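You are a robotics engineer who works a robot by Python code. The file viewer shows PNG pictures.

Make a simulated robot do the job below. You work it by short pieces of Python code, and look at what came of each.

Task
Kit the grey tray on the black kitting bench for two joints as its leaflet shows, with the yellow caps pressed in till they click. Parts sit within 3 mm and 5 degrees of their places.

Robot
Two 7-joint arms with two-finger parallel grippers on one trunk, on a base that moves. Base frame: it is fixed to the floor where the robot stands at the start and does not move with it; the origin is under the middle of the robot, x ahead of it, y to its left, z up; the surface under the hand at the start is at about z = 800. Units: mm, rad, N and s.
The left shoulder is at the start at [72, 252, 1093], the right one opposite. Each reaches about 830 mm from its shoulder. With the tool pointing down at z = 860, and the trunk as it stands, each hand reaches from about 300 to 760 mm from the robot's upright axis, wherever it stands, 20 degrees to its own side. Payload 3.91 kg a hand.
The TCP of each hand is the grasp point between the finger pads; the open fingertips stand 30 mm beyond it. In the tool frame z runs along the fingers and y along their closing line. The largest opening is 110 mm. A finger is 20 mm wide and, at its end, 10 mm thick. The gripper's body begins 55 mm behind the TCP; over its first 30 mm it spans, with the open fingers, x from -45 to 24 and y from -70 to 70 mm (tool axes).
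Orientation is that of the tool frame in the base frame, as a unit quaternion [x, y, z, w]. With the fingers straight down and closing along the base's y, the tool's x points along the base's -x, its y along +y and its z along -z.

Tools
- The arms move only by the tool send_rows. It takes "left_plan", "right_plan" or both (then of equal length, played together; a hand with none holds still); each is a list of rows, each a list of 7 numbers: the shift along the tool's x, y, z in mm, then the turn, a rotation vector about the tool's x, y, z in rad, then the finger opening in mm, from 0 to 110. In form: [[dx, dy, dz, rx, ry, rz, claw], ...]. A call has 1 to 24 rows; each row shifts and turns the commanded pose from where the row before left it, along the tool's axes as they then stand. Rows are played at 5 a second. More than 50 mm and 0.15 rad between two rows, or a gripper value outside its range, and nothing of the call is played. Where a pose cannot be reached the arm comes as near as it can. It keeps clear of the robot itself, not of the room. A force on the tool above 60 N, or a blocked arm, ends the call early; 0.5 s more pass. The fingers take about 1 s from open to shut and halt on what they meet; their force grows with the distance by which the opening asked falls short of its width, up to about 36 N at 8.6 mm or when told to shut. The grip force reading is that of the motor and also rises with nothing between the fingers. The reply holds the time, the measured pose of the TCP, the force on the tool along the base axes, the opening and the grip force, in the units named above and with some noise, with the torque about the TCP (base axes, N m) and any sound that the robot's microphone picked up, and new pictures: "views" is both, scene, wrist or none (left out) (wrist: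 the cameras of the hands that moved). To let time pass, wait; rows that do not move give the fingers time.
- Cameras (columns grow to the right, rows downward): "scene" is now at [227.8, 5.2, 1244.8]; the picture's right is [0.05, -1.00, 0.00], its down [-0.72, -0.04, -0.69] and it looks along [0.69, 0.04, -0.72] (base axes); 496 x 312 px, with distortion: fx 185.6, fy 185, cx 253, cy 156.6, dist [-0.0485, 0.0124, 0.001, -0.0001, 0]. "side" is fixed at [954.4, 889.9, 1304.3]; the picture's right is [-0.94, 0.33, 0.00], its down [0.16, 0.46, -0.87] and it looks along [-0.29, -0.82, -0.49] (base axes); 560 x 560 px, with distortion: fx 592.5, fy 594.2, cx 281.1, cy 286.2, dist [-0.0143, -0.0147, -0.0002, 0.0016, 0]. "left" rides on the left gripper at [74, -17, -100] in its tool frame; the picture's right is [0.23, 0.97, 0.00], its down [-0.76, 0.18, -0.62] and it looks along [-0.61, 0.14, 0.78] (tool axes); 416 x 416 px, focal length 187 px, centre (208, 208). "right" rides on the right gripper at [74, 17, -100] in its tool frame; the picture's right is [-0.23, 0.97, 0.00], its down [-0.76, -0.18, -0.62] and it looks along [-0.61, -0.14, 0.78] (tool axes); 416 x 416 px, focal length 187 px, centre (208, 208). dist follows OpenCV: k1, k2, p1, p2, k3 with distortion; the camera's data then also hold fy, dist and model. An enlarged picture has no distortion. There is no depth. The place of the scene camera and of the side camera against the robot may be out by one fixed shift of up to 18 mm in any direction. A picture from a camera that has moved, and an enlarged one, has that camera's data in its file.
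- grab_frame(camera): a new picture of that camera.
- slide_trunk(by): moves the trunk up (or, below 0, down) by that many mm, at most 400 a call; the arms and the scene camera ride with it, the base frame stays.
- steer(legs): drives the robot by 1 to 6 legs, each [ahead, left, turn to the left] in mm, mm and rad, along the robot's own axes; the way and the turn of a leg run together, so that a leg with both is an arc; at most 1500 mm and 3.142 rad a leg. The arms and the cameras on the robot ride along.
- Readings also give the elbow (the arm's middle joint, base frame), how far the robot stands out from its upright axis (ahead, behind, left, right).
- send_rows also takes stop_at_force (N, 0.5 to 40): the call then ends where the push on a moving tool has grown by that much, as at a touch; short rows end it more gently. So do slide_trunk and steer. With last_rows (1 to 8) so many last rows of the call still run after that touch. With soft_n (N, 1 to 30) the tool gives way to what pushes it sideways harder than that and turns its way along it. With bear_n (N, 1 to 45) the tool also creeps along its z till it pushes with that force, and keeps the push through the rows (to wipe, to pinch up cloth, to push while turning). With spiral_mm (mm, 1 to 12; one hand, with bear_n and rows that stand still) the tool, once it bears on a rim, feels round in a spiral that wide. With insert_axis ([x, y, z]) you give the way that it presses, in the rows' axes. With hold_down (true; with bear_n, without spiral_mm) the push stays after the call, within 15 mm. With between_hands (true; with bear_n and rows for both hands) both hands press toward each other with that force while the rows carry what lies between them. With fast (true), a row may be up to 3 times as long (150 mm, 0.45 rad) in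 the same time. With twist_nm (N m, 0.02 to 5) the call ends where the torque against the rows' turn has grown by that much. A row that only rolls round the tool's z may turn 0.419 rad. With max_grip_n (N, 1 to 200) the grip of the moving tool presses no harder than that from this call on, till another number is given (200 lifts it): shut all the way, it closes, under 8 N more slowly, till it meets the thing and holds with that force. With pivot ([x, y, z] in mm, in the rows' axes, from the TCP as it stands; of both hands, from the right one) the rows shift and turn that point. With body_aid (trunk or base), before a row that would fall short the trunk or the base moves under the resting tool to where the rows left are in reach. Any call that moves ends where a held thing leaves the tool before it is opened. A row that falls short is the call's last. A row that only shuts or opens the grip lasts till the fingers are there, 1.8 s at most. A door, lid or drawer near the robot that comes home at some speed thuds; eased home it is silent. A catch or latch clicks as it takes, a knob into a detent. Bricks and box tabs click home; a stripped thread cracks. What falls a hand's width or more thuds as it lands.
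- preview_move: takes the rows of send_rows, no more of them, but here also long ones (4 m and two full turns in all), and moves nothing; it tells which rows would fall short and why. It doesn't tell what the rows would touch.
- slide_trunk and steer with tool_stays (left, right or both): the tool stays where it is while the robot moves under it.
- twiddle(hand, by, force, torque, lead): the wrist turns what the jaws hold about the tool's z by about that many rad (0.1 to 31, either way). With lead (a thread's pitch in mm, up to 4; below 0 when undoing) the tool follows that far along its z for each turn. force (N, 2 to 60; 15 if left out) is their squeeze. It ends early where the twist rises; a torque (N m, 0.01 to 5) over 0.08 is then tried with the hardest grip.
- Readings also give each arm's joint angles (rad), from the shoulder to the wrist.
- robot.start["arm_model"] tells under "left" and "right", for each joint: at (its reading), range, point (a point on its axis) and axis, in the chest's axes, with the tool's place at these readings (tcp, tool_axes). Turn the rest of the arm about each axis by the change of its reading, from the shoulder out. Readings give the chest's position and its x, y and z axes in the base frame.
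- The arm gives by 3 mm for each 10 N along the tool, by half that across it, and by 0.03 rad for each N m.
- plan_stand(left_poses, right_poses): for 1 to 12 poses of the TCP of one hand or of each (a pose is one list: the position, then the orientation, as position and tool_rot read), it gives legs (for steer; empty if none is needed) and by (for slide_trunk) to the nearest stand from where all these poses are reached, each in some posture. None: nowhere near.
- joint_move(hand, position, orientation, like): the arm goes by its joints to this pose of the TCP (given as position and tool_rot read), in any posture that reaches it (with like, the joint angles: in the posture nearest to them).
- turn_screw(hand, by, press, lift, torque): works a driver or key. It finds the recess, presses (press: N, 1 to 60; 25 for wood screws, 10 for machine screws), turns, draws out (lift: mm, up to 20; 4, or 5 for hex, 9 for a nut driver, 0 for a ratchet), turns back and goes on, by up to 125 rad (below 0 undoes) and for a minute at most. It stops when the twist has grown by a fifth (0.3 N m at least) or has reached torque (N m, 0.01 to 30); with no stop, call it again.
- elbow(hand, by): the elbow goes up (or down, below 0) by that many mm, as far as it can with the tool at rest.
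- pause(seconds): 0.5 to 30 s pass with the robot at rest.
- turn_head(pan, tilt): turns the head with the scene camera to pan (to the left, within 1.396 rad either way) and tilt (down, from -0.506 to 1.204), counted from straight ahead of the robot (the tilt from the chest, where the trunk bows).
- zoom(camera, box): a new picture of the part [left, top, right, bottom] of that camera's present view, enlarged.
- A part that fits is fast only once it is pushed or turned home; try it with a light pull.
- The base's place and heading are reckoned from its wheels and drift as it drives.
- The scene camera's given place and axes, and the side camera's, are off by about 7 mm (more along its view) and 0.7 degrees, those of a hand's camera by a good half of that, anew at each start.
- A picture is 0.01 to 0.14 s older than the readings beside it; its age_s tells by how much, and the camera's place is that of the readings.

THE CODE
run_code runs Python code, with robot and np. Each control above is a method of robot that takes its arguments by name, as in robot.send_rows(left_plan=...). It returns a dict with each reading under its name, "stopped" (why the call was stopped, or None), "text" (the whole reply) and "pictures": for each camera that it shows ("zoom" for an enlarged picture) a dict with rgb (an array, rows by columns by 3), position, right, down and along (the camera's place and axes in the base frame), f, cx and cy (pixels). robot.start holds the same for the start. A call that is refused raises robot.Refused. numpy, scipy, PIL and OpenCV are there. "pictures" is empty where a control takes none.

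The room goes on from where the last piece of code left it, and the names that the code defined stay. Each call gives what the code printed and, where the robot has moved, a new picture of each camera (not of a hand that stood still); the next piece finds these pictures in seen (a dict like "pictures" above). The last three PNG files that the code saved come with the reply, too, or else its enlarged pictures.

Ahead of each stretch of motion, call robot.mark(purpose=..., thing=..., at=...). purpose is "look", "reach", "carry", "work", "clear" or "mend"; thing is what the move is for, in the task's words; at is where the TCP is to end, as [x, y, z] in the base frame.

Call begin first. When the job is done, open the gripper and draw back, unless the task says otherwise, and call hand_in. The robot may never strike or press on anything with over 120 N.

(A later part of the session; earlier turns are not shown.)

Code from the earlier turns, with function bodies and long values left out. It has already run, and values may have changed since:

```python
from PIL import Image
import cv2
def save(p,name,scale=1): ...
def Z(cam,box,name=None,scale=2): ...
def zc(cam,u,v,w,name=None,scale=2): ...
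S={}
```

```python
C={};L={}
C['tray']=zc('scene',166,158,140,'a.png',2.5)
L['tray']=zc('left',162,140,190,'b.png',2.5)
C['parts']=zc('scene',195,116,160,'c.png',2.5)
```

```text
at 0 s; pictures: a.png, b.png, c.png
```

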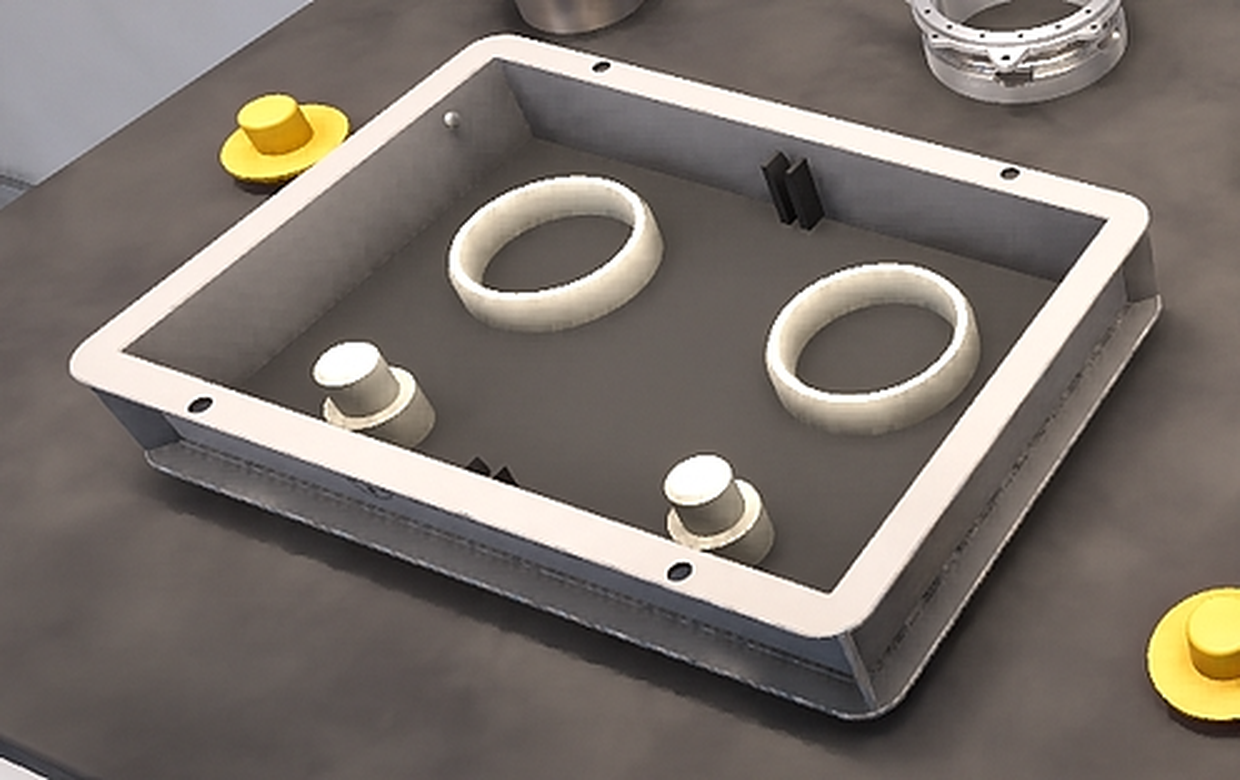

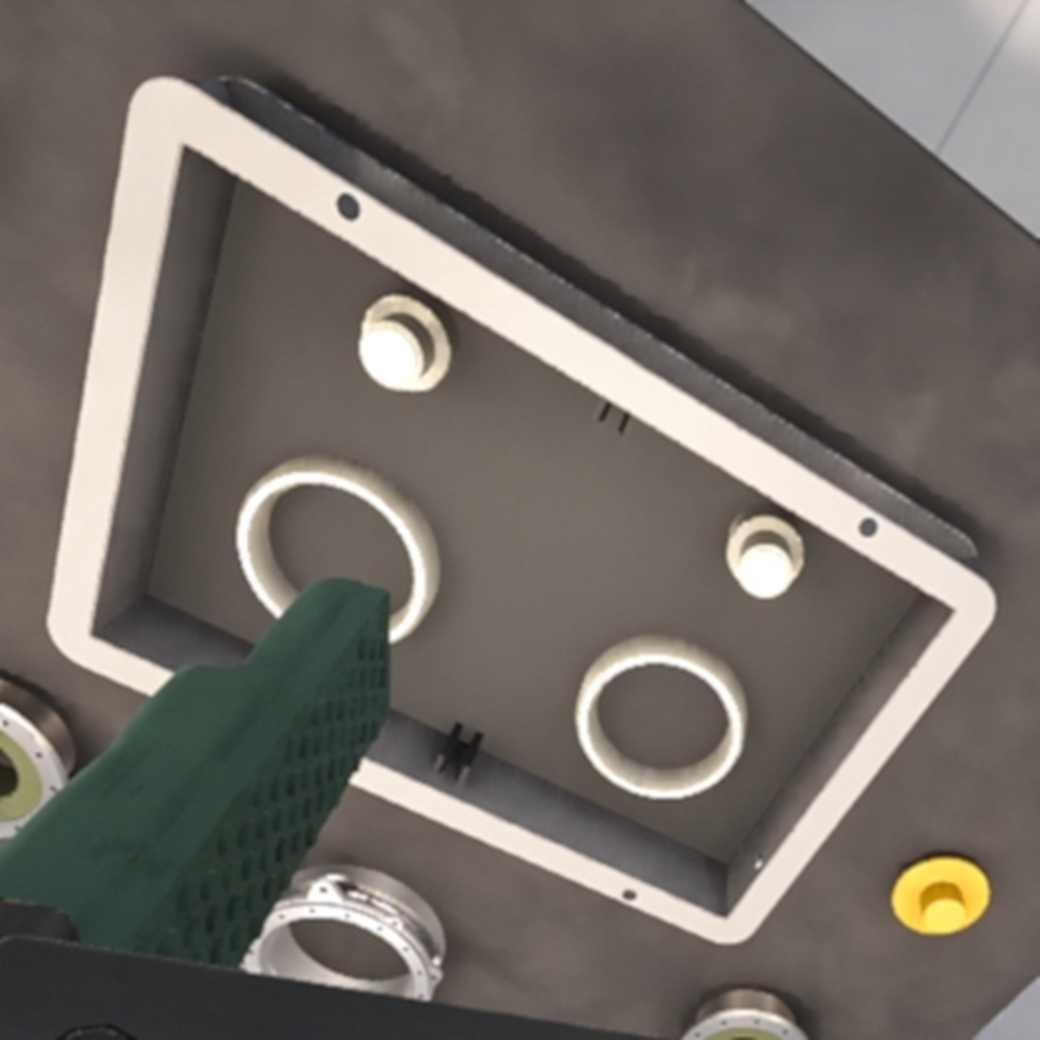

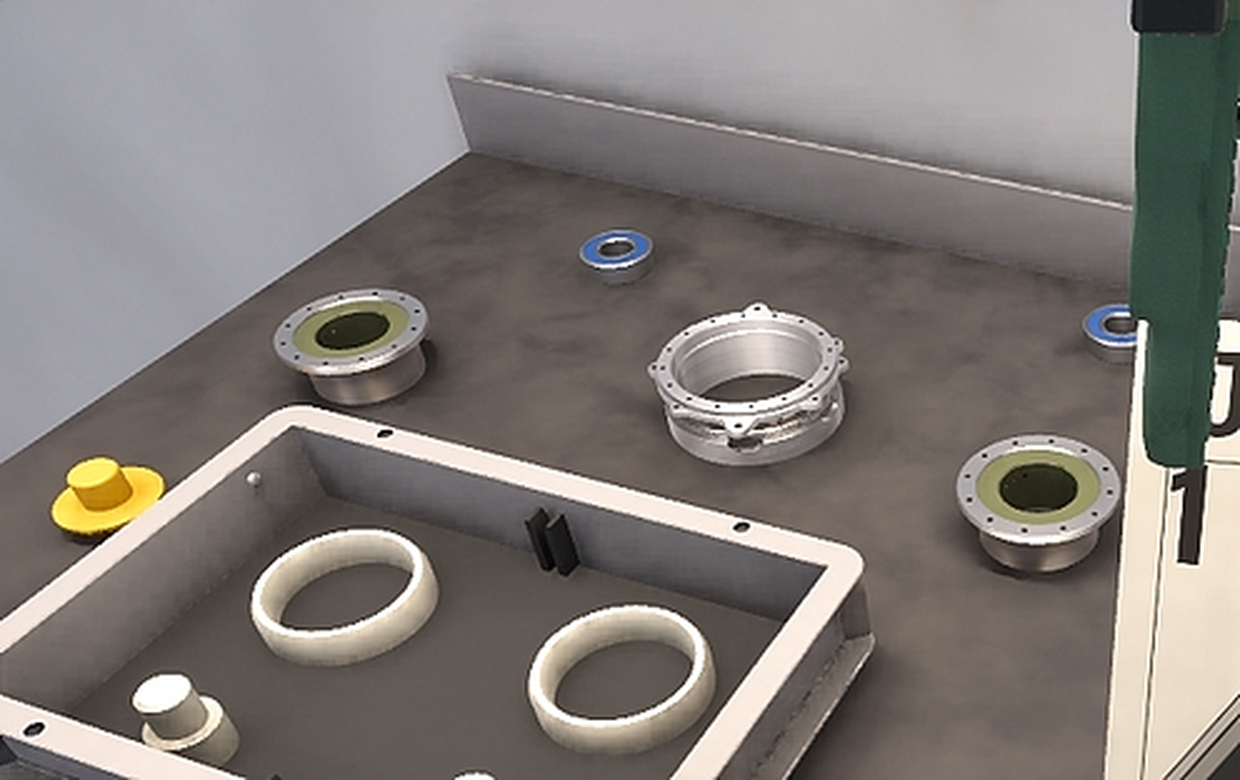

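```python
from scipy.spatial.transform import Rotation as Rot
from scipy.optimize import least_squares
np.set_printoptions(precision=2,suppress=True,linewidth=160)
def camR(p):
    M=np.array([p['right'],p['down'],p['along']],float).T
    U,_,Vt=np.linalg.svd(M); return U@Vt
def ray(p,u,v,s=1):
    d=camR(p)@np.array([(u/s-p['cx'])/p['f'],(v/s-p['cy'])/p.get('fy',p['f']),1]); return np.array(p['position'],float),d/np.linalg.norm(d)
def onz(p,u,v,z,s=1):
    o,d=ray(p,u,v,s); return o+d*(z-o[2])/d[2]
def proj(p,X,s=1):
    q=(np.asarray(X,float)-p['position'])@camR(p)
    return np.stack([q[...,0]/q[...,2]*p['f']+p['cx'],q[...,1]/q[...,2]*p.get('fy',p['f'])+p['cy']],-1)*s
def tri(rays):
    A=np.zeros((3,3));b=np.zeros(3)
    for o,d in rays:
        M=np.eye(3)-np.outer(d,d);A+=M;b+=M@o
    X=np.linalg.solve(A,b)
    return X,[round(float(np.linalg.norm(np.cross(X-o,d))),1) for o,d in rays]
obs={
'hFL':[('side',S['tray'],150,670,2),('scene',C['tray'],601,66,2.5),('left',L['tray'],629,895,2.5)],
'hFR':[('side',S['tray'],97,273,2),('scene',C['tray'],1010,173,2.5)],
'hNL':[('side',S['tray'],991,654,2),('scene',C['tray'],200,405,2.5),('left',L['tray'],868,527,2.5)],
'hNR':[('side',S['tray'],792,262,2),('scene',C['tray'],680,571,2.5),('left',L['tray'],348,206,2.5)],
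'cFL':[('side',S['tray'],208,797,2),('scene',C['tray'],494,57,2.5),('left',L['tray'],725,917,2.5)],
'cFR':[('side',S['tray'],120,198,2),('scene',C['tray'],1108,219,2.5),('left',L['tray'],91,635,2.5)],
'cNL':[('side',S['tray'],1013,778,2),('scene',C['tray'],119,351,2.5),('left',L['tray'],955,610,2.5)],
'cNR':[('side',S['tray'],722,189,2),('scene',C['tray'],832,594,2.5),('left',L['tray'],184,145,2.5)],
'pegL':[('side',S['tray'],814,621,2),('scene',C['tray'],347,364,2.5),('left',L['tray'],764,571,2.5)],
'pegR':[('side',S['tray'],684,320,2),('scene',C['tray'],698,478,2.5),('left',L['tray'],390,357,2.5)],
'cap1':[('side',S['cap1'],568,418,2),('scene',C['tray'],268,110,2.5),('left',L['tray'],943,912,2.5)],
'h1lugN':[('side',S['h1'],978,358,2),('scene',C['parts'],738,426,2.5),('left',L['tray'],324,890,2.5)],
'h1lugF':[('side',S['h1'],151,573,2),('scene',C['parts'],757,308,2.5)],
'hub1':[('side',S['hub1'],557,476,2),('scene',C['parts'],352,329,2.5)],
'b2':[('side',S['h2'],251,869,2),('scene',C['parts'],1122,324,2.5)],
}
for k,o in obs.items():
    print(k,*tri([ray(p,u,v,s) for _,p,u,v,s in o]))
R_={}
R_['tray']=zc('right',340,165,150,'a.png',2.5)
save(S['hub2'],'b.png',2);save(S['b1'],'c.png',2)
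```

```text
hFL [718.17 338.96 871.  ] [3.0, 12.3, 13.7]
hFR [671.35 168.23 874.7 ] [3.9, 3.9]
hNL [538.69 394.59 872.59] [3.9, 8.4, 9.6]
hNR [486.38 225.79 871.44] [2.8, 7.1, 9.6]
cFL [722.34 382.93 869.94] [3.5, 12.8, 14.1]
cFR [643.44 129.25 868.9 ] [2.7, 10.9, 13.5]
cNL [559.78 433.26 872.14] [4.0, 9.2, 9.9]
cNR [482.14 181.28 869.72] [2.6, 7.3, 9.8]
pegL [564.04 364.14 866.3 ] [3.6, 8.7, 10.3]
pegR [524.39 235.59 866.05] [2.8, 7.7, 10.1]
cap1 [722.28 489.85 838.63] [3.9, 13.9, 14.9]
h1lugN [772.31 197.93 841.95] [2.5, 12.5, 14.5]
h1lugF [882.31 211.04 849.26] [5.7, 5.7]
hub1 [853.1  421.13 849.26] [4.6, 4.6]
b2 [907.24  14.85 830.67] [5.6, 5.6]
at 0 s; pictures: a.png, b.png, c.png
```

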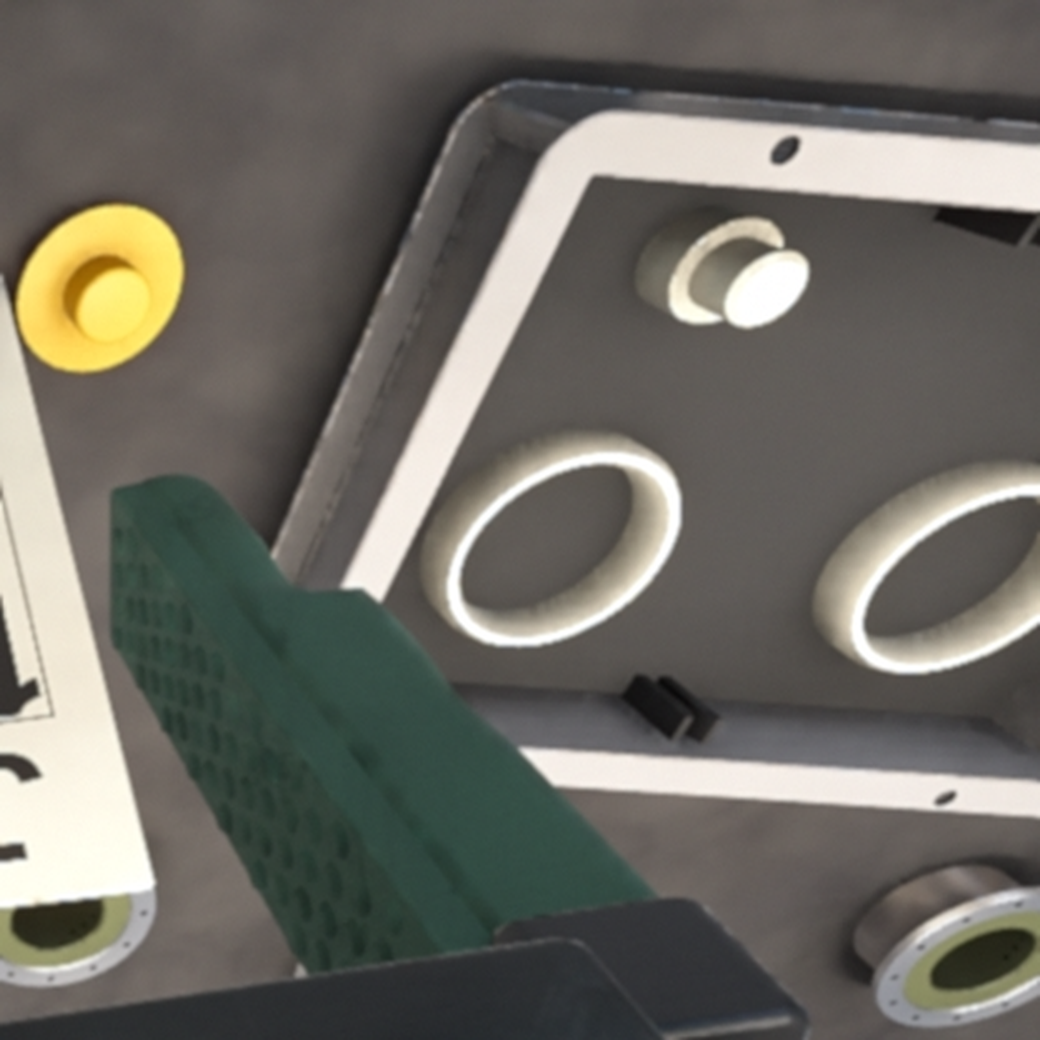

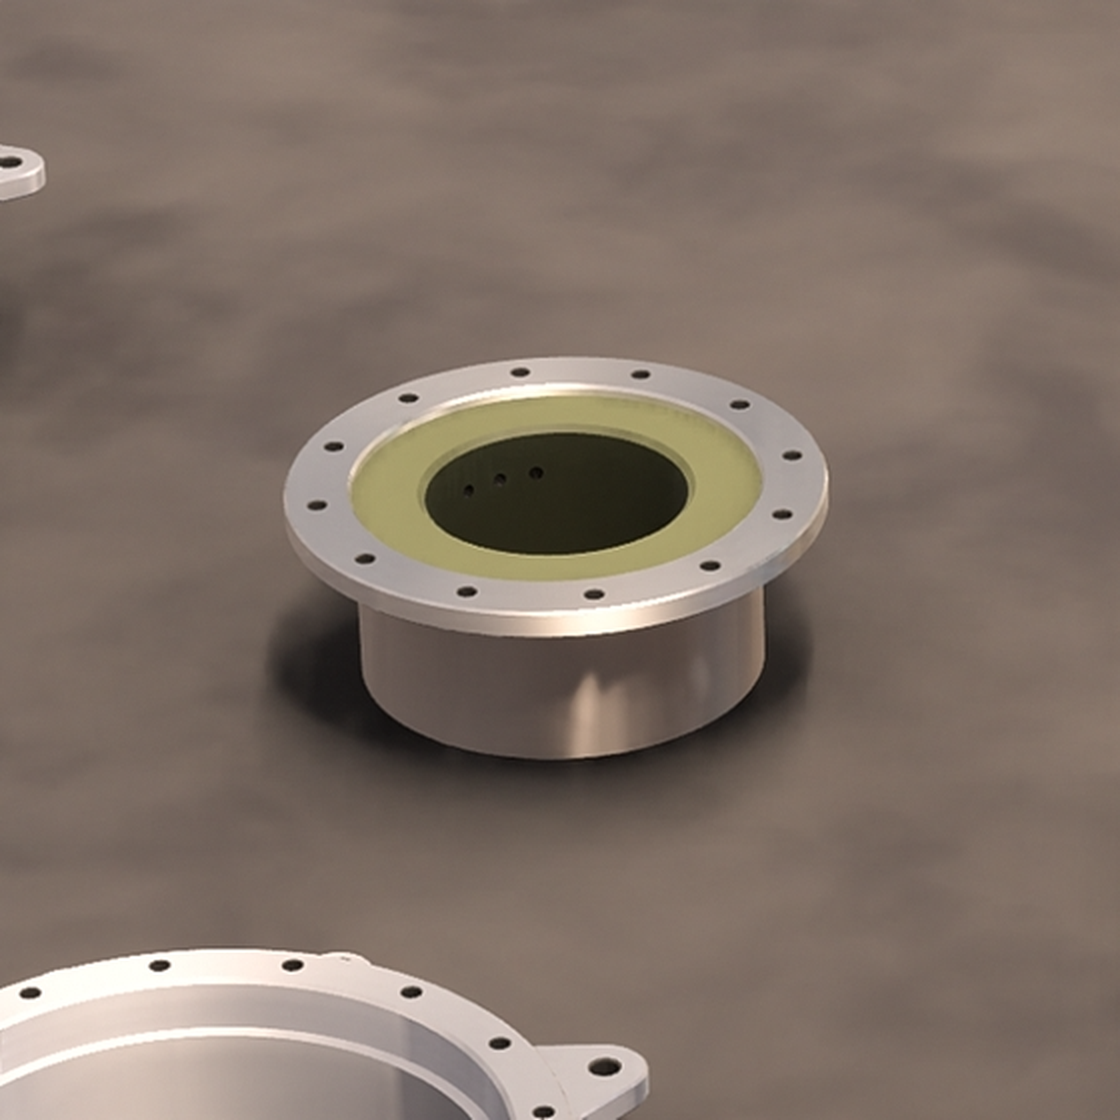

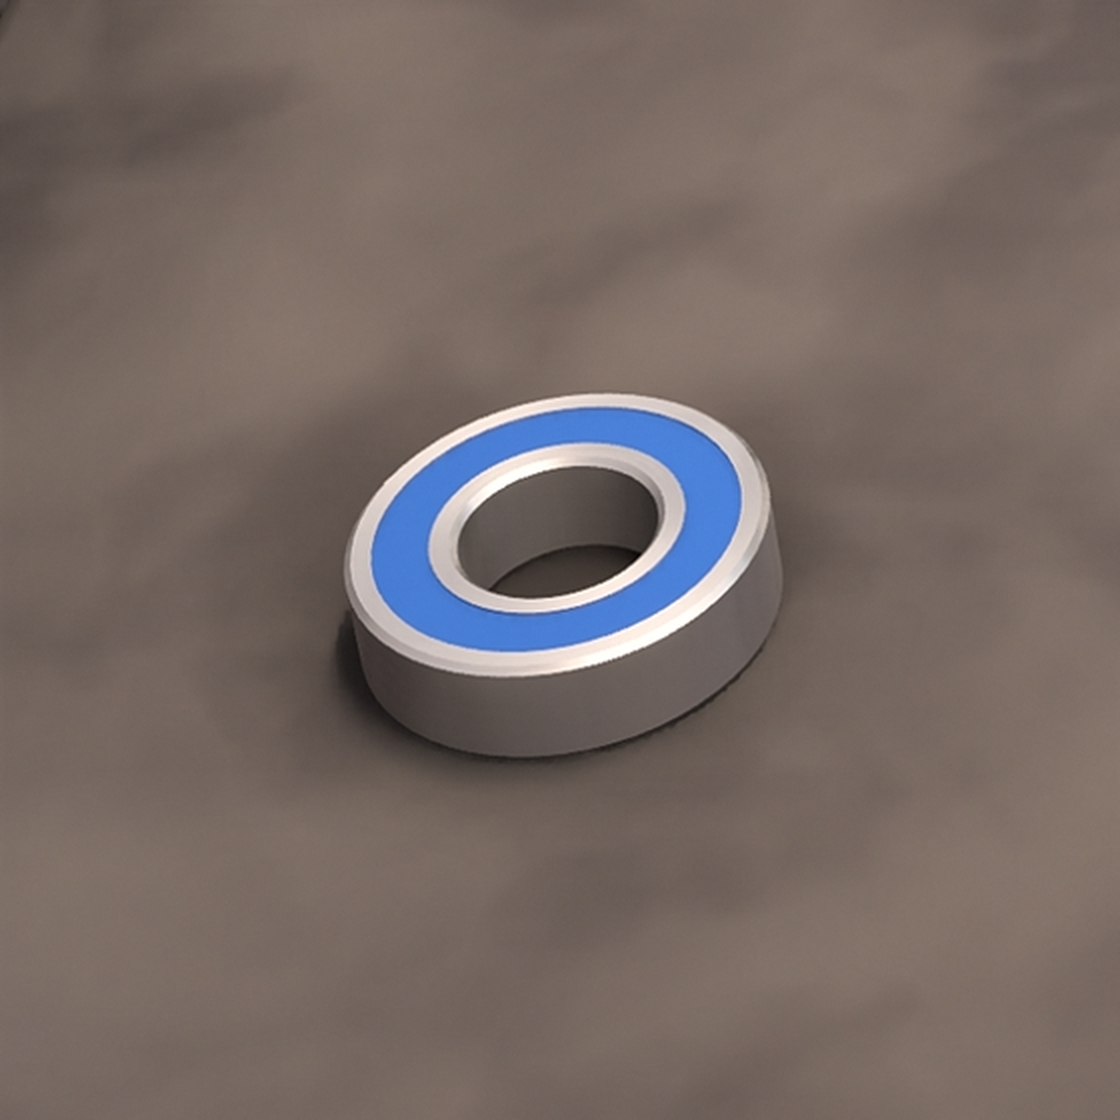

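```python
st=robot.start
def pose(r,h): return np.array(r[h+'_position'],float),Rot.from_quat(r[h+'_tool_rot']).as_matrix()
S['fing']=zc('side',430,105,150)
C['fingR']=zc('scene',325,90,160)
C['fingL']=zc('scene',62,72,120)
def draw(p,pts,name,s=2,col=(255,0,0),img=None,rad=3):
    im=img if img is not None else cv2.resize(np.ascontiguousarray(p['rgb']).astype(np.uint8),None,fx=s,fy=s,interpolation=cv2.INTER_CUBIC)
    for X in pts:
        u,v=proj(p,X,s)
        if abs(u)<1e4 and abs(v)<1e4: cv2.circle(im,(int(round(u-.5)),int(round(v-.5))),rad,col,-1)
    if name: Image.fromarray(im).save(name)
    return im
pts=[]
for h in ['left','right']:
    P,Rm=pose(st,h)
    for sy in (-1,1):
        for x in (-10,10):
            for y in (55,65): pts.append(P+Rm@np.array([x,sy*y,30]))
draw(S['fing'],pts,'a.png',2,rad=2);draw(C['fingR'],pts,'b.png',2.5,rad=2);draw(C['fingL'],pts,'c.png',2.5,rad=2);
```

```text
at 0 s; pictures: a.png, b.png, c.png
```

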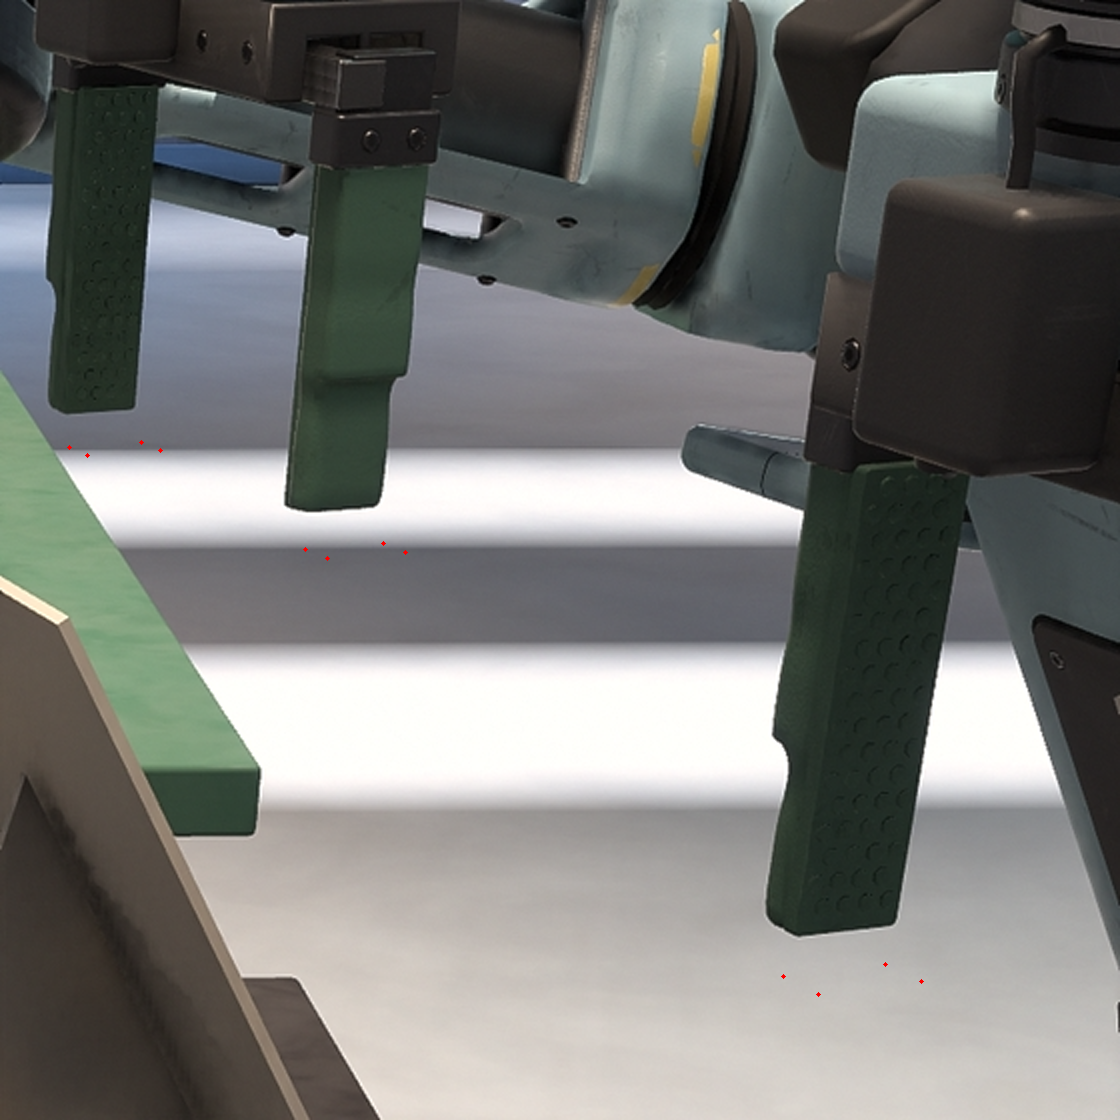

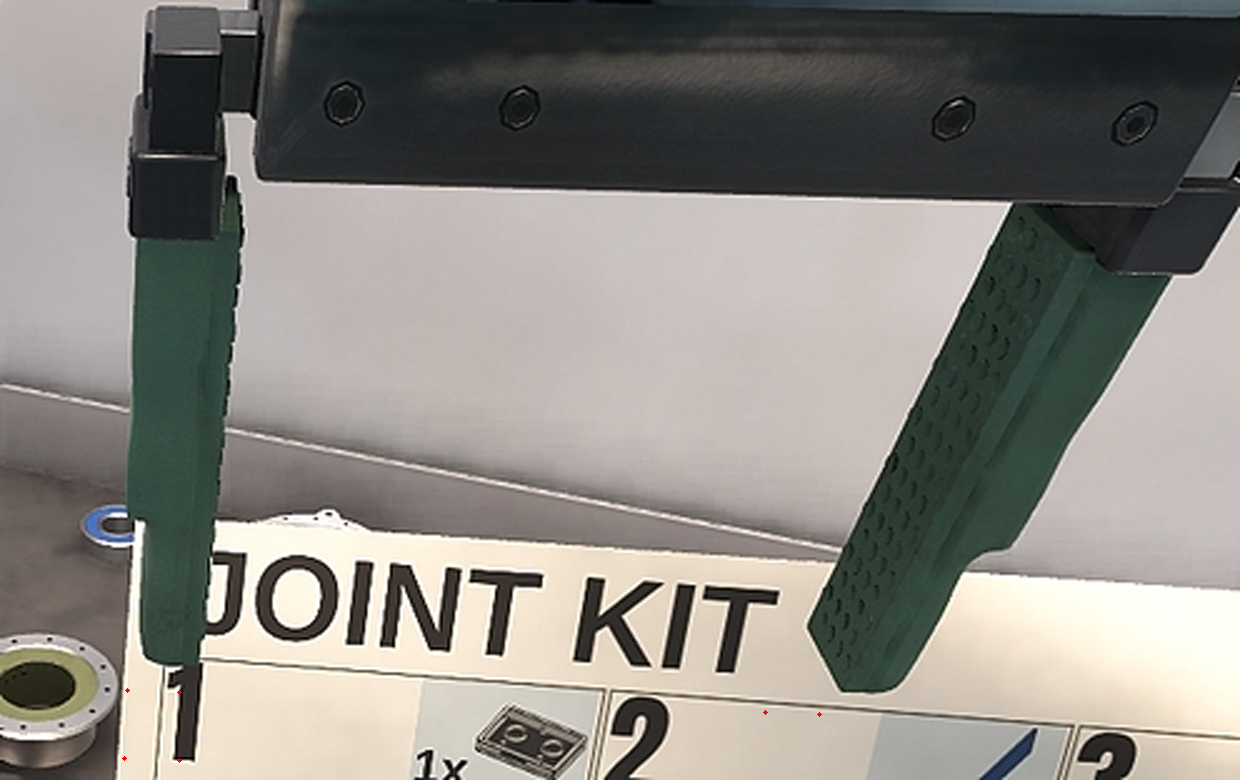

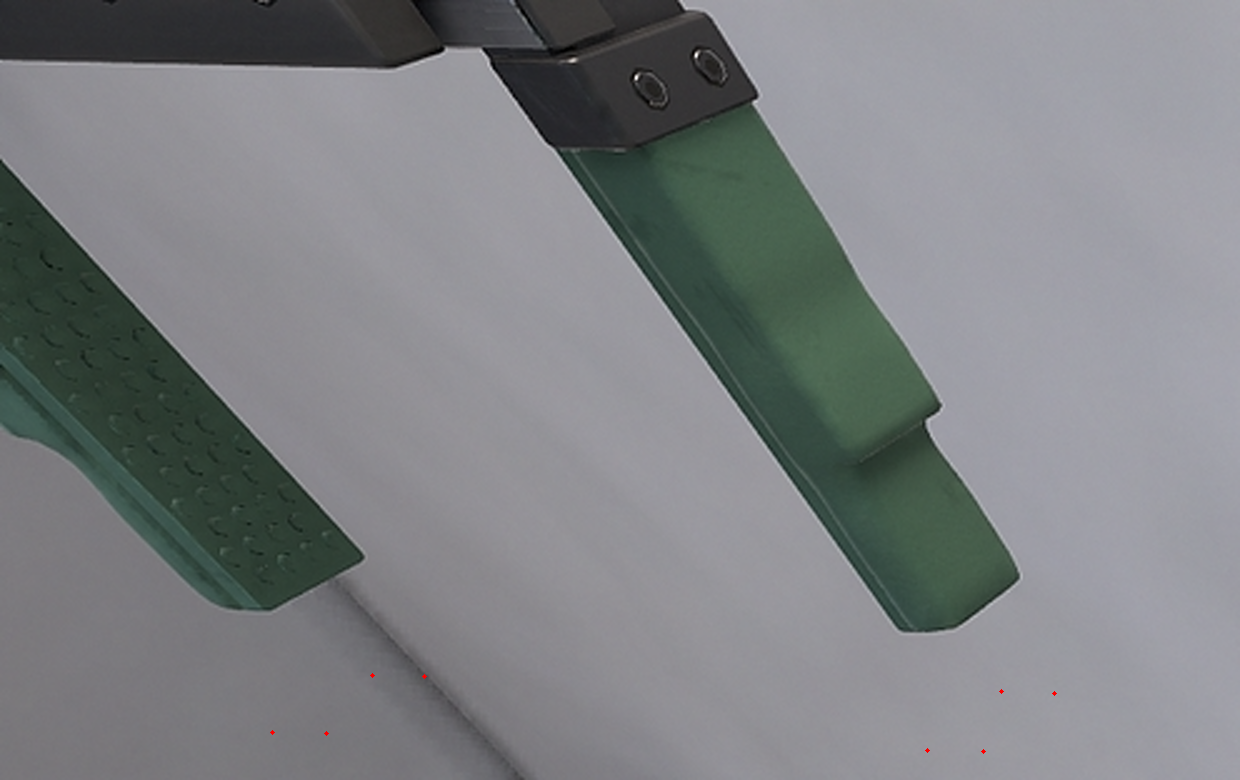

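```python
obs['hFL'].append(('right',R_['tray'],945,798,2.5));obs['hNR'].append(('right',R_['tray'],785,150,2.5))
obs['cNR'].append(('right',R_['tray'],592,176,2.5));obs['pegR'].append(('right',R_['tray'],767,289,2.5))
obs['cap2']=[('right',R_['tray'],112,304,2.5),('side',S['tray'],483,135,2),('scene',C['tray'],1222,622,2.5)]
obs['hub1'].append(('right',R_['tray'],984,958,2.5))
obs['hub2']=[('side',S['hub2'],557,480,2),('scene',C['parts'],1038,486,2.5)]
obs['b1']=[('side',S['b1'],557,526,2),('scene',C['parts'],616,247,2.5)]
obs['h2lugF']=[('side',S['h2'],219,412,2),('scene',C['fingR'],328,514,2.5)]
fobs=[('side',S['fing'],65,414,2,'right',-1,-1),('side',S['fing'],135,408,2,'right',-1,1),('side',S['fing'],800,936,2,'left',-1,-1),('side',S['fing'],896,923,2,'left',-1,1),('side',S['fing'],286,504,2,'right',1,-1),
('scene',C['fingR'],808,628,2.5,'right',-1,-1),('scene',C['fingR'],841,691,2.5,'right',-1,1),('scene',C['fingR'],197,665,2.5,'right',1,1),
('scene',C['fingL'],364,558,2.5,'left',1,-1),('scene',C['fingL'],271,610,2.5,'left',1,1),('scene',C['fingL'],901,630,2.5,'left',-1,1),
('left',L['tray'],388,592,2.5,'left',-1,1),('left',L['tray'],390,712,2.5,'left',-1,-1),('right',R_['tray'],112,492,2.5,'right',1,1),('right',R_['tray'],112,642,2.5,'right',1,-1)]
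def corr(p,c):
    Rm=camR(p);q=dict(p)
    q['position']=np.array(p['position'])+Rm@c[:3]
    R2=Rm@Rot.from_rotvec(c[3:6]).as_matrix()
    q['right'],q['down'],q['along']=R2.T
    return q
cams=['side','scene','left','right'];keys=list(obs)
def res(x,full=False):
    cc={c:x[6*i:6*i+6] for i,c in enumerate(cams)};w,tz,zr=x[24:27];X=dict(zip(keys,x[27:].reshape(-1,3)))
    out=[]
    for k in keys:
        for c,p,u,v,s in obs[k]:
            e=(proj(corr(p,cc[c]),X[k],s)-[u,v]);out+=list(e/1.5)
            if full:print(k,c,e)
        if k[0] in 'hc' and k[1] in 'FN': out.append((X[k][2]-zr)/0.15)
    for c,p,u,v,s,h,sy,sx in fobs:
        P,Rm=pose(st,h);e=(proj(corr(p,cc[c]),P+Rm@np.array([sx*w,sy*55,tz]),s)-[u,v]);out+=list(e/4)
        if full:print(c,h,sy,sx,e)
    for c in cams:
        sp,sr=(15,0.012) if c in('side','scene') else (4,0.007)
        out+=list(cc[c][:3]/sp)+list(cc[c][3:]/sr)
    out+=[(w-10)/1,(tz-30)/0.5]
    return np.array(out)
x0=np.concatenate([np.zeros(24),[10,30,855]]+[tri([ray(p,u,v,s) for _,p,u,v,s in obs[k]])[0] for k in keys])
sol=least_squares(res,x0,loss='soft_l1',x_scale='jac');res(sol.x,True)
CC={c:sol.x[6*i:6*i+6] for i,c in enumerate(cams)};W=dict(zip(keys,sol.x[27:].reshape(-1,3)))
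for c in cams:print(c,CC[c][:3],np.degrees(CC[c][3:]))
print(sol.x[24:27])
for k in keys:print(k,W[k])
```

```text
hFL side [-0.89  0.8 ]
hFL scene [0.51 0.78]
hFL left [ 0.36 -0.83]
hFL right [-0.05 -1.05]
hFR side [-0.23  1.07]
hFR scene [0.42 1.06]
hNL side [0.25 0.34]
hNL scene [0.18 0.17]
hNL left [-0.37  0.16]
hNR side [-0.35  0.8 ]
hNR scene [0.35 0.78]
hNR left [0.28 1.29]
hNR right [-0.53 -1.48]
cFL side [ 0.4  -2.24]
cFL scene [-0.09 -1.09]
cFL left [1.16 2.38]
cFR side [-0.33 -0.76]
cFR scene [-0.52  0.04]
cFR left [ 0.07 -0.16]
cNL side [-0.08 -0.53]
cNL scene [-0.44 -0.56]
cNL left [ 0.11 -0.05]
cNR side [-1.12 -0.88]
cNR scene [-1.69 -1.66]
cNR left [-0.89 -0.13]
cNR right [ 0.22 -0.94]
pegL side [0.17 0.4 ]
pegL scene [-0.28 -0.7 ]
pegL left [-0.82 -0.45]
pegR side [-0.57  0.69]
pegR scene [-0.06 -0.28]
pegR left [-0.56 -1.15]
pegR right [0.61 0.25]
cap1 side [ 0.01 -0.06]
cap1 scene [0.03 1.87]
cap1 left [0.05 3.5 ]
h1lugN side [-0.18 -0.1 ]
h1lugN scene [-0.33 -0.41]
h1lugN left [ 0.23 -1.39]
h1lugF side [-0.06 -0.06]
h1lugF scene [-0.22  0.34]
hub1 side [0.43 0.21]
hub1 scene [ 0.07 -0.99]
hub1 right [-0.92  2.25]
b2 side [0.01 0.01]
b2 scene [ 0.03 -0.05]
cap2 right [0.54 3.07]
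cap2 side [0.96 0.09]
cap2 scene [0.61 1.21]
hub2 side [0.27 0.28]
hub2 scene [ 0.77 -1.49]
b1 side [-0.1  -0.09]
b1 scene [-0.45  0.72]
h2lugF side [0.05 0.07]
h2lugF scene [ 0.14 -0.27]
side right -1 -1 [ 2.76 -2.12]
side right -1 1 [ 1.4  -0.87]
side left -1 -1 [-0.47 -1.44]
side left -1 1 [0.37 0.3 ]
side right 1 -1 [ 0.06 -1.43]
scene right -1 -1 [-1.43 -1.57]
scene right -1 1 [-0.48  0.22]
scene right 1 1 [6.77 1.84]
scene left 1 -1 [3.94 0.57]
scene left 1 1 [0.73 0.48]
scene left -1 1 [-4.27 -0.2 ]
left left -1 1 [2.44 0.1 ]
left left -1 -1 [ 0.43 -0.37]
right right 1 1 [-0.29  1.82]
right right 1 -1 [-0.44 -1.08]
side [2.69 7.93 4.07] [-0.07  0.15  0.05]
scene [-4.69 12.19  7.33] [-0.78  0.3  -0.2 ]
left [-0.34  2.84 -4.38] [-0.15 -0.25 -0.04]
right [-1.62 -4.61 -6.11] [ 0.52 -0.53  0.01]
[  9.37  30.05 858.35]
hFL [716.24 338.52 858.44]
hFR [661.75 166.19 858.4 ]
hNL [535.82 395.41 858.37]
hNR [481.46 223.08 858.42]
cFL [720.9  383.37 858.25]
cFR [639.57 126.92 858.33]
cNL [557.39 434.86 858.31]
cNR [476.94 178.25 858.28]
pegL [561.23 364.19 852.53]
pegR [520.   233.15 853.17]
cap1 [721.24 491.34 825.63]
h1lugN [769.34 196.19 830.62]
h1lugF [873.97 208.52 830.61]
hub1 [844.27 417.19 829.07]
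b2 [899.37  13.19 812.93]
cap2 [493.99  70.58 826.54]
hub2 [733.87  47.98 829.63]
b1 [963.46 313.99 812.77]
h2lugF [ 887.78 -100.06  830.9 ]
at 0 s; pictures: none, as the robot has not moved
```

```python
def cs(p): return corr(p,CC['side'])
def fitc(P):
    P=np.array(P);A=np.c_[2*P[:,:2],np.ones(len(P))];s=np.linalg.lstsq(A,(P[:,:2]**2).sum(1),rcond=None)[0]
    r=np.sqrt(s[2]+s[0]**2+s[1]**2);return s[:2],round(r,2),round(float(np.std(np.linalg.norm(P[:,:2]-s[:2],axis=1))),2)
def circ(p,uv,z,s=2): return fitc([onz(p,u,v,z,s) for u,v in uv])
h1h=[(542,259),(672,259),(789,286),(875,336),(918,403),(909,478),(848,550),(742,607),(606,639),(464,639),(340,609),(255,552),(221,480),(241,404),(310,337),(416,287)]
h2h=[(544,267),(647,265),(738,279),(804,309),(835,349),(824,395),(774,439),(689,474),(583,495),(472,498),(376,482),(312,449),(286,407),(303,360),(358,318),(444,286)]
for z in(833,834,835):print('h1',z,circ(cs(S['h1']),h1h,z),'h2',circ(cs(S['h2']),h2h,z))
a=onz(cs(S['h1']),978,358,830.6,2);b=onz(cs(S['h1']),151,573,830.6,2);print('h1 lugs',a,b,(a+b)/2,np.linalg.norm(a-b),np.degrees(np.arctan2(*(b-a)[1::-1])));c1=(a+b)/2
for uv in [(379,677),(713,669),(944,524),(185,437),(312,315),(724,252)]:
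    q=onz(cs(S['h1']),*uv,830.6,2)-c1;print(np.degrees(np.arctan2(q[1],q[0])),np.linalg.norm(q))
a=onz(cs(S['h2']),908,380,830.6,2);b=onz(cs(S['h2']),219,412,830.6,2);print('h2 lugs',a,b,(a+b)/2,np.linalg.norm(a-b),np.degrees(np.arctan2(*(b-a)[1::-1])));c2=(a+b)/2
for uv in [(331,510),(543,534),(665,517),(820,460),(815,300)]:
    q=onz(cs(S['h2']),*uv,830.6,2)-c2;print(np.degrees(np.arctan2(q[1],q[0])),np.linalg.norm(q))
hub1h=[(460,242),(640,230),(800,282),(901,387),(912,520),(827,647),(662,730),(466,744),(297,684),(203,569),(207,433),(303,315)]
hub2h=[(520,372),(640,374),(739,405),(792,455),(782,514),(709,566),(594,594),(467,591),(365,558),(317,505),(333,446),(408,398)]
print('hub1',circ(cs(S['hub1']),hub1h,829.3),'hub2',circ(cs(S['hub2']),hub2h,829.3))
# divider
p=cs(S['div'])
for nm,uv in [('holder bl',(433,733)),('holder br',(678,731)),('leaf base',(880,328))]: print(nm,onz(p,*uv,800.8,2))
for z in (803.8,804.8,805.8):
    b=onz(p,547,784,z,2);o,d=ray(p,543,596,2);t=np.dot(b[:2]-o[:2],d[:2])/np.dot(d[:2],d[:2]);T=o+t*d
    F=onz(p,575,267,T[2],2);print(z,b,T,F,np.linalg.norm(F-T),np.degrees(np.arctan2(*(T-F)[1::-1])),np.linalg.norm(onz(p,533,596,T[2],2)-onz(p,553,596,T[2],2)))
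S['all']=Z('side',[0,0,560,560],'a.png',2)
C['all']=Z('scene',[0,0,496,312],'b.png',2.5)
R_['all']=Z('right',[0,0,416,416],'c.png',2.5)
```

```text
h1 833 (array([821.5, 201.2]), np.float64(41.95), 0.06) h2 (array([836.33, -90.37]), np.float64(42.02), 0.12)
h1 834 (array([821.78, 202.69]), np.float64(41.86), 0.06) h2 (array([836.58, -88.25]), np.float64(41.93), 0.12)
h1 835 (array([822.06, 204.19]), np.float64(41.77), 0.06) h2 (array([836.83, -86.12]), np.float64(41.84), 0.12)
h1 lugs [769.32 196.18 830.6 ] [873.97 208.53 830.6 ] [821.64 202.36 830.6 ] 105.37706298157805 6.726901612869942
48.82291817370038 47.50935855749112
96.51478664433006 47.310304508608176
144.58980834216084 47.25663701293317
-26.10646129329212 48.243955043659774
-61.61283123386113 49.206158710541224
-125.31352307939491 49.74645312212251
h2 lugs [785.14 -76.67 830.6 ] [ 887.74 -100.72  830.6 ] [836.44 -88.7  830.6 ] 105.3821974574769 -13.19336869912253
34.94676990749091 48.34393962227074
76.7008873478461 47.49533699729242
98.79433120599414 47.20986073685633
132.96354829362235 48.23760014245356
-153.1723485246588 48.61905423627131
hub1 (array([844.33, 417.38]), np.float64(33.49), 0.03) hub2 (array([733.86,  47.15]), np.float64(33.52), 0.08)
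holder bl [ 651.53 -245.96  800.8 ]
holder br [ 609.81 -232.25  800.8 ]
leaf base [ 507.18 -420.78  800.8 ]
803.8 [ 640.68 -210.36  803.8 ] [ 640.37 -210.28  838.99] [ 586.14 -371.95  838.99] 170.52646401035813 71.45633560221576 3.458996994351099
804.8 [ 641.32 -208.12  804.8 ] [ 641.01 -208.04  839.91] [ 586.89 -369.38  839.91] 170.17957820421668 71.45633560221576 3.451960684955899
805.8 [ 641.95 -205.88  805.8 ] [ 641.64 -205.8   840.84] [ 587.63 -366.81  840.84] 169.83269239807572 71.45633560221573 3.4449243755608063
at 0 s; pictures: a.png, b.png, c.png
```

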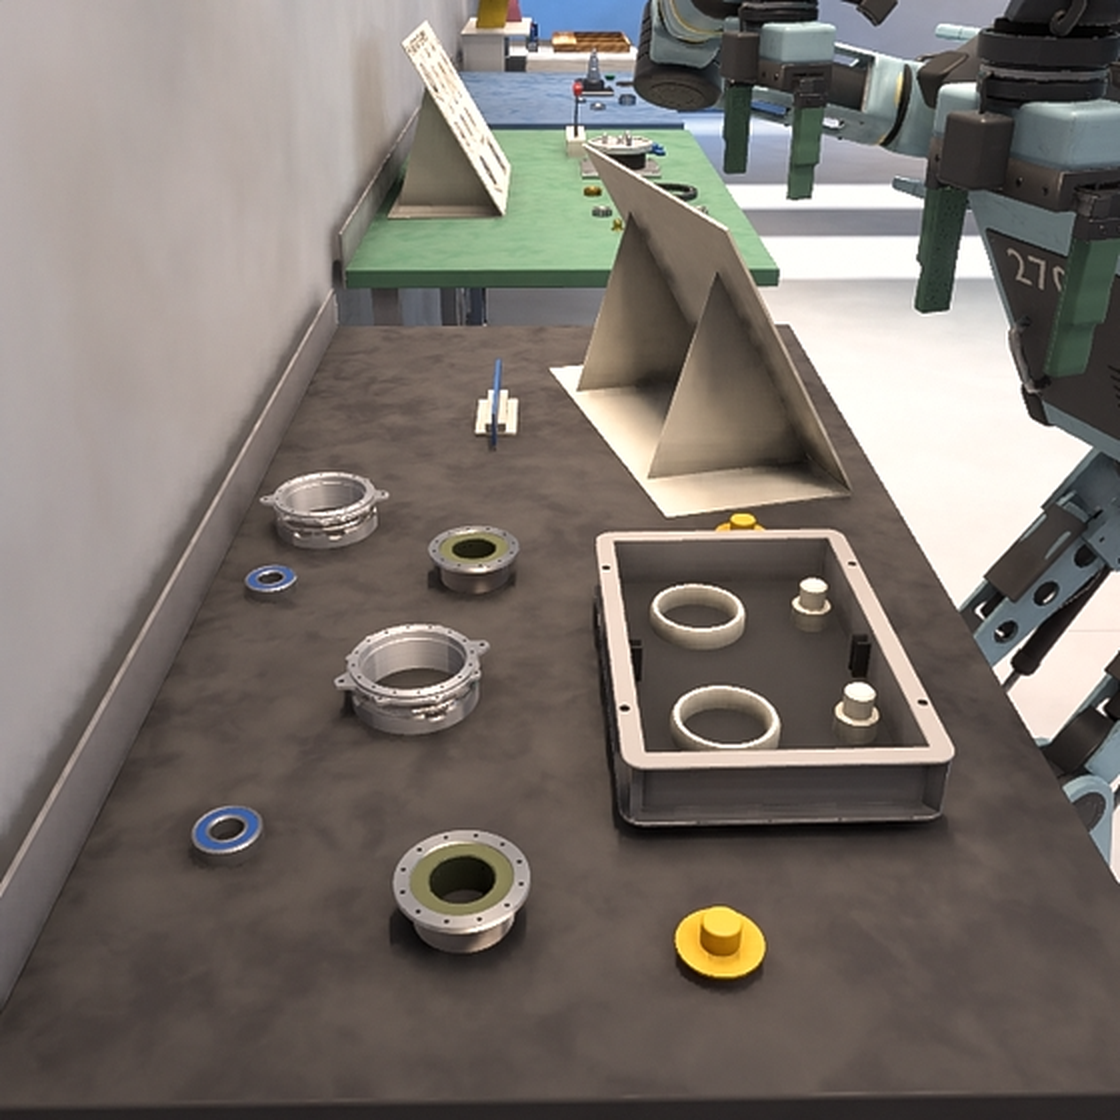

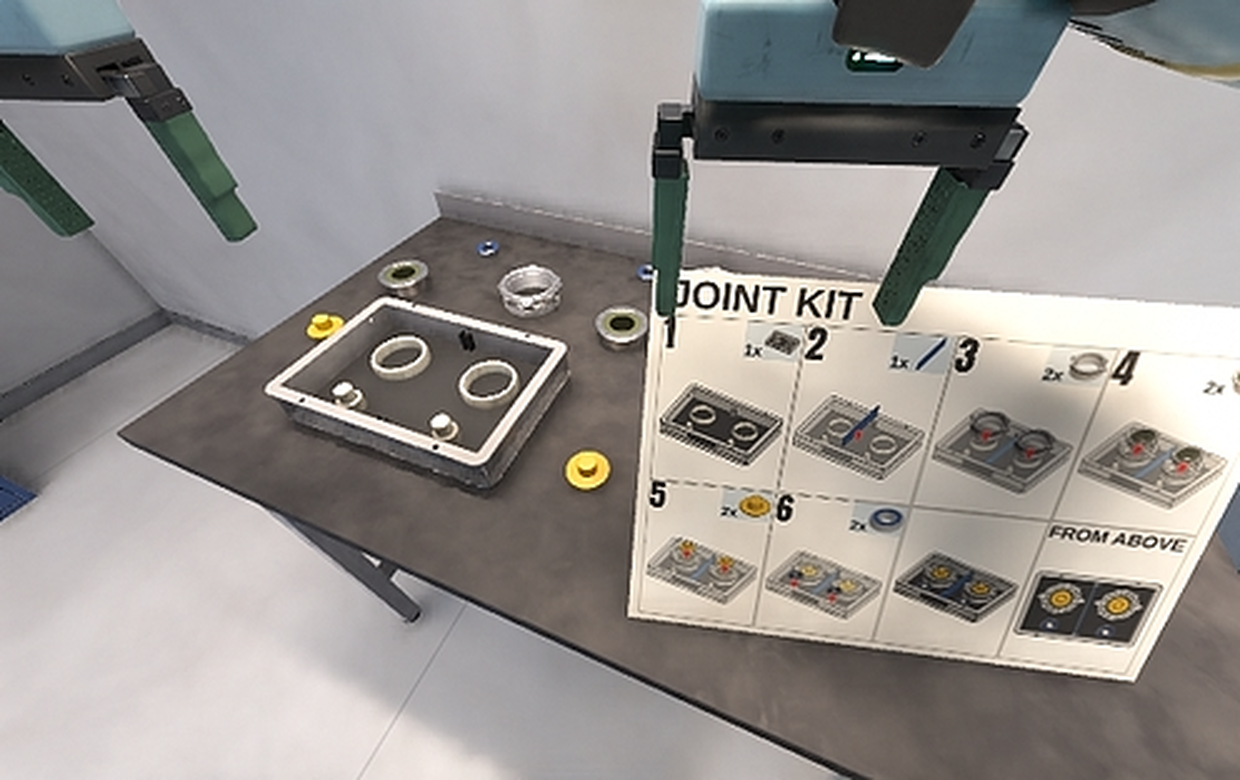

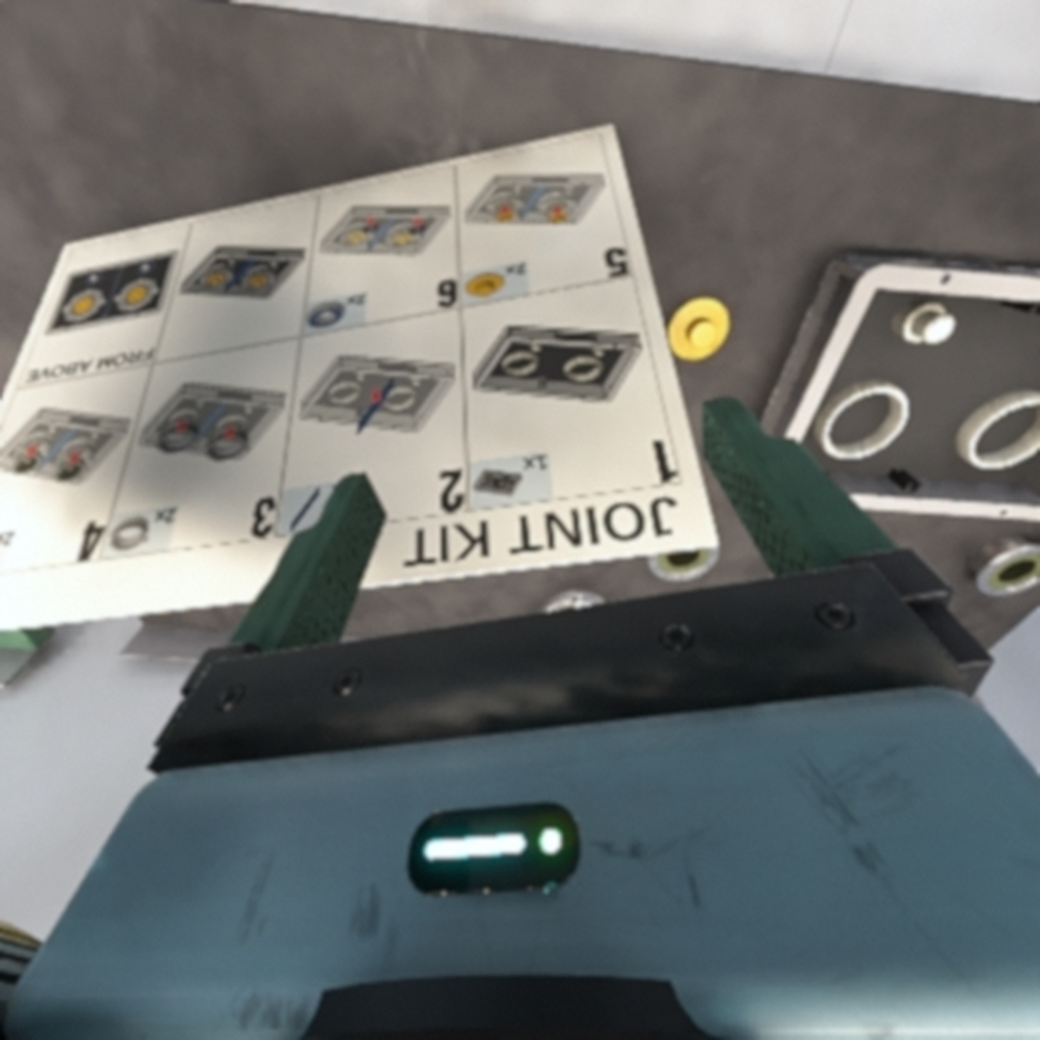

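```python
def cc_(p): return corr(p,CC['scene'])
def cr(p): return corr(p,CC['right'])
def cl(p): return corr(p,CC['left'])
TL=tri([ray(cs(S['all']),725,227,2),ray(cr(R_['all']),718,547,2.5)]);print('leaf TL',TL)
print('leaf TR',onz(cs(S['all']),586,143,TL[0][2],2))
print('leaf BL',onz(cc_(C['all']),629,616,803,2.5),'BR',onz(cc_(C['all']),1134,682,803,2.5),'back L',onz(cs(S['all']),669,516,801,2))
for uv in [(119,433),(868,778),(440,219),(880,285)]: print('bench',onz(cc_(C['all']),*uv,800.8,2.5))
for uv in [(789,325),(338,326),(0,1010),(1119,905)]: print('bench s',onz(cs(S['all']),*uv,800.8,2))
S['slotN']=zc('side',425,330,94,'a.png',2)
S['slotF']=zc('side',345,335,94,'b.png',2)
S['rob']=zc('side',480,300,160,'c.png',2)
```

```text
leaf TL (array([ 496.71,    6.05, 1065.58]), [1.1, 1.1])
leaf TR [ 465.3  -411.23 1065.58]
leaf BL [346.4   15.87 803.  ] BR [ 318.27 -403.69  803.  ] back L [532.08  -1.45 801.  ]
bench [519.35 644.49 800.8 ]
bench [ 246.01 -165.88  800.8 ]
bench [1088.4   449.79  800.8 ]
bench [ 898.8  -386.06  800.8 ]
bench s [ 141.77 -478.44  800.8 ]
bench s [ 723.49 -678.2   800.8 ]
bench s [1087.47  402.31  800.8 ]
bench s [490.1  535.27 800.8 ]
at 0 s; pictures: a.png, b.png, c.png
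```

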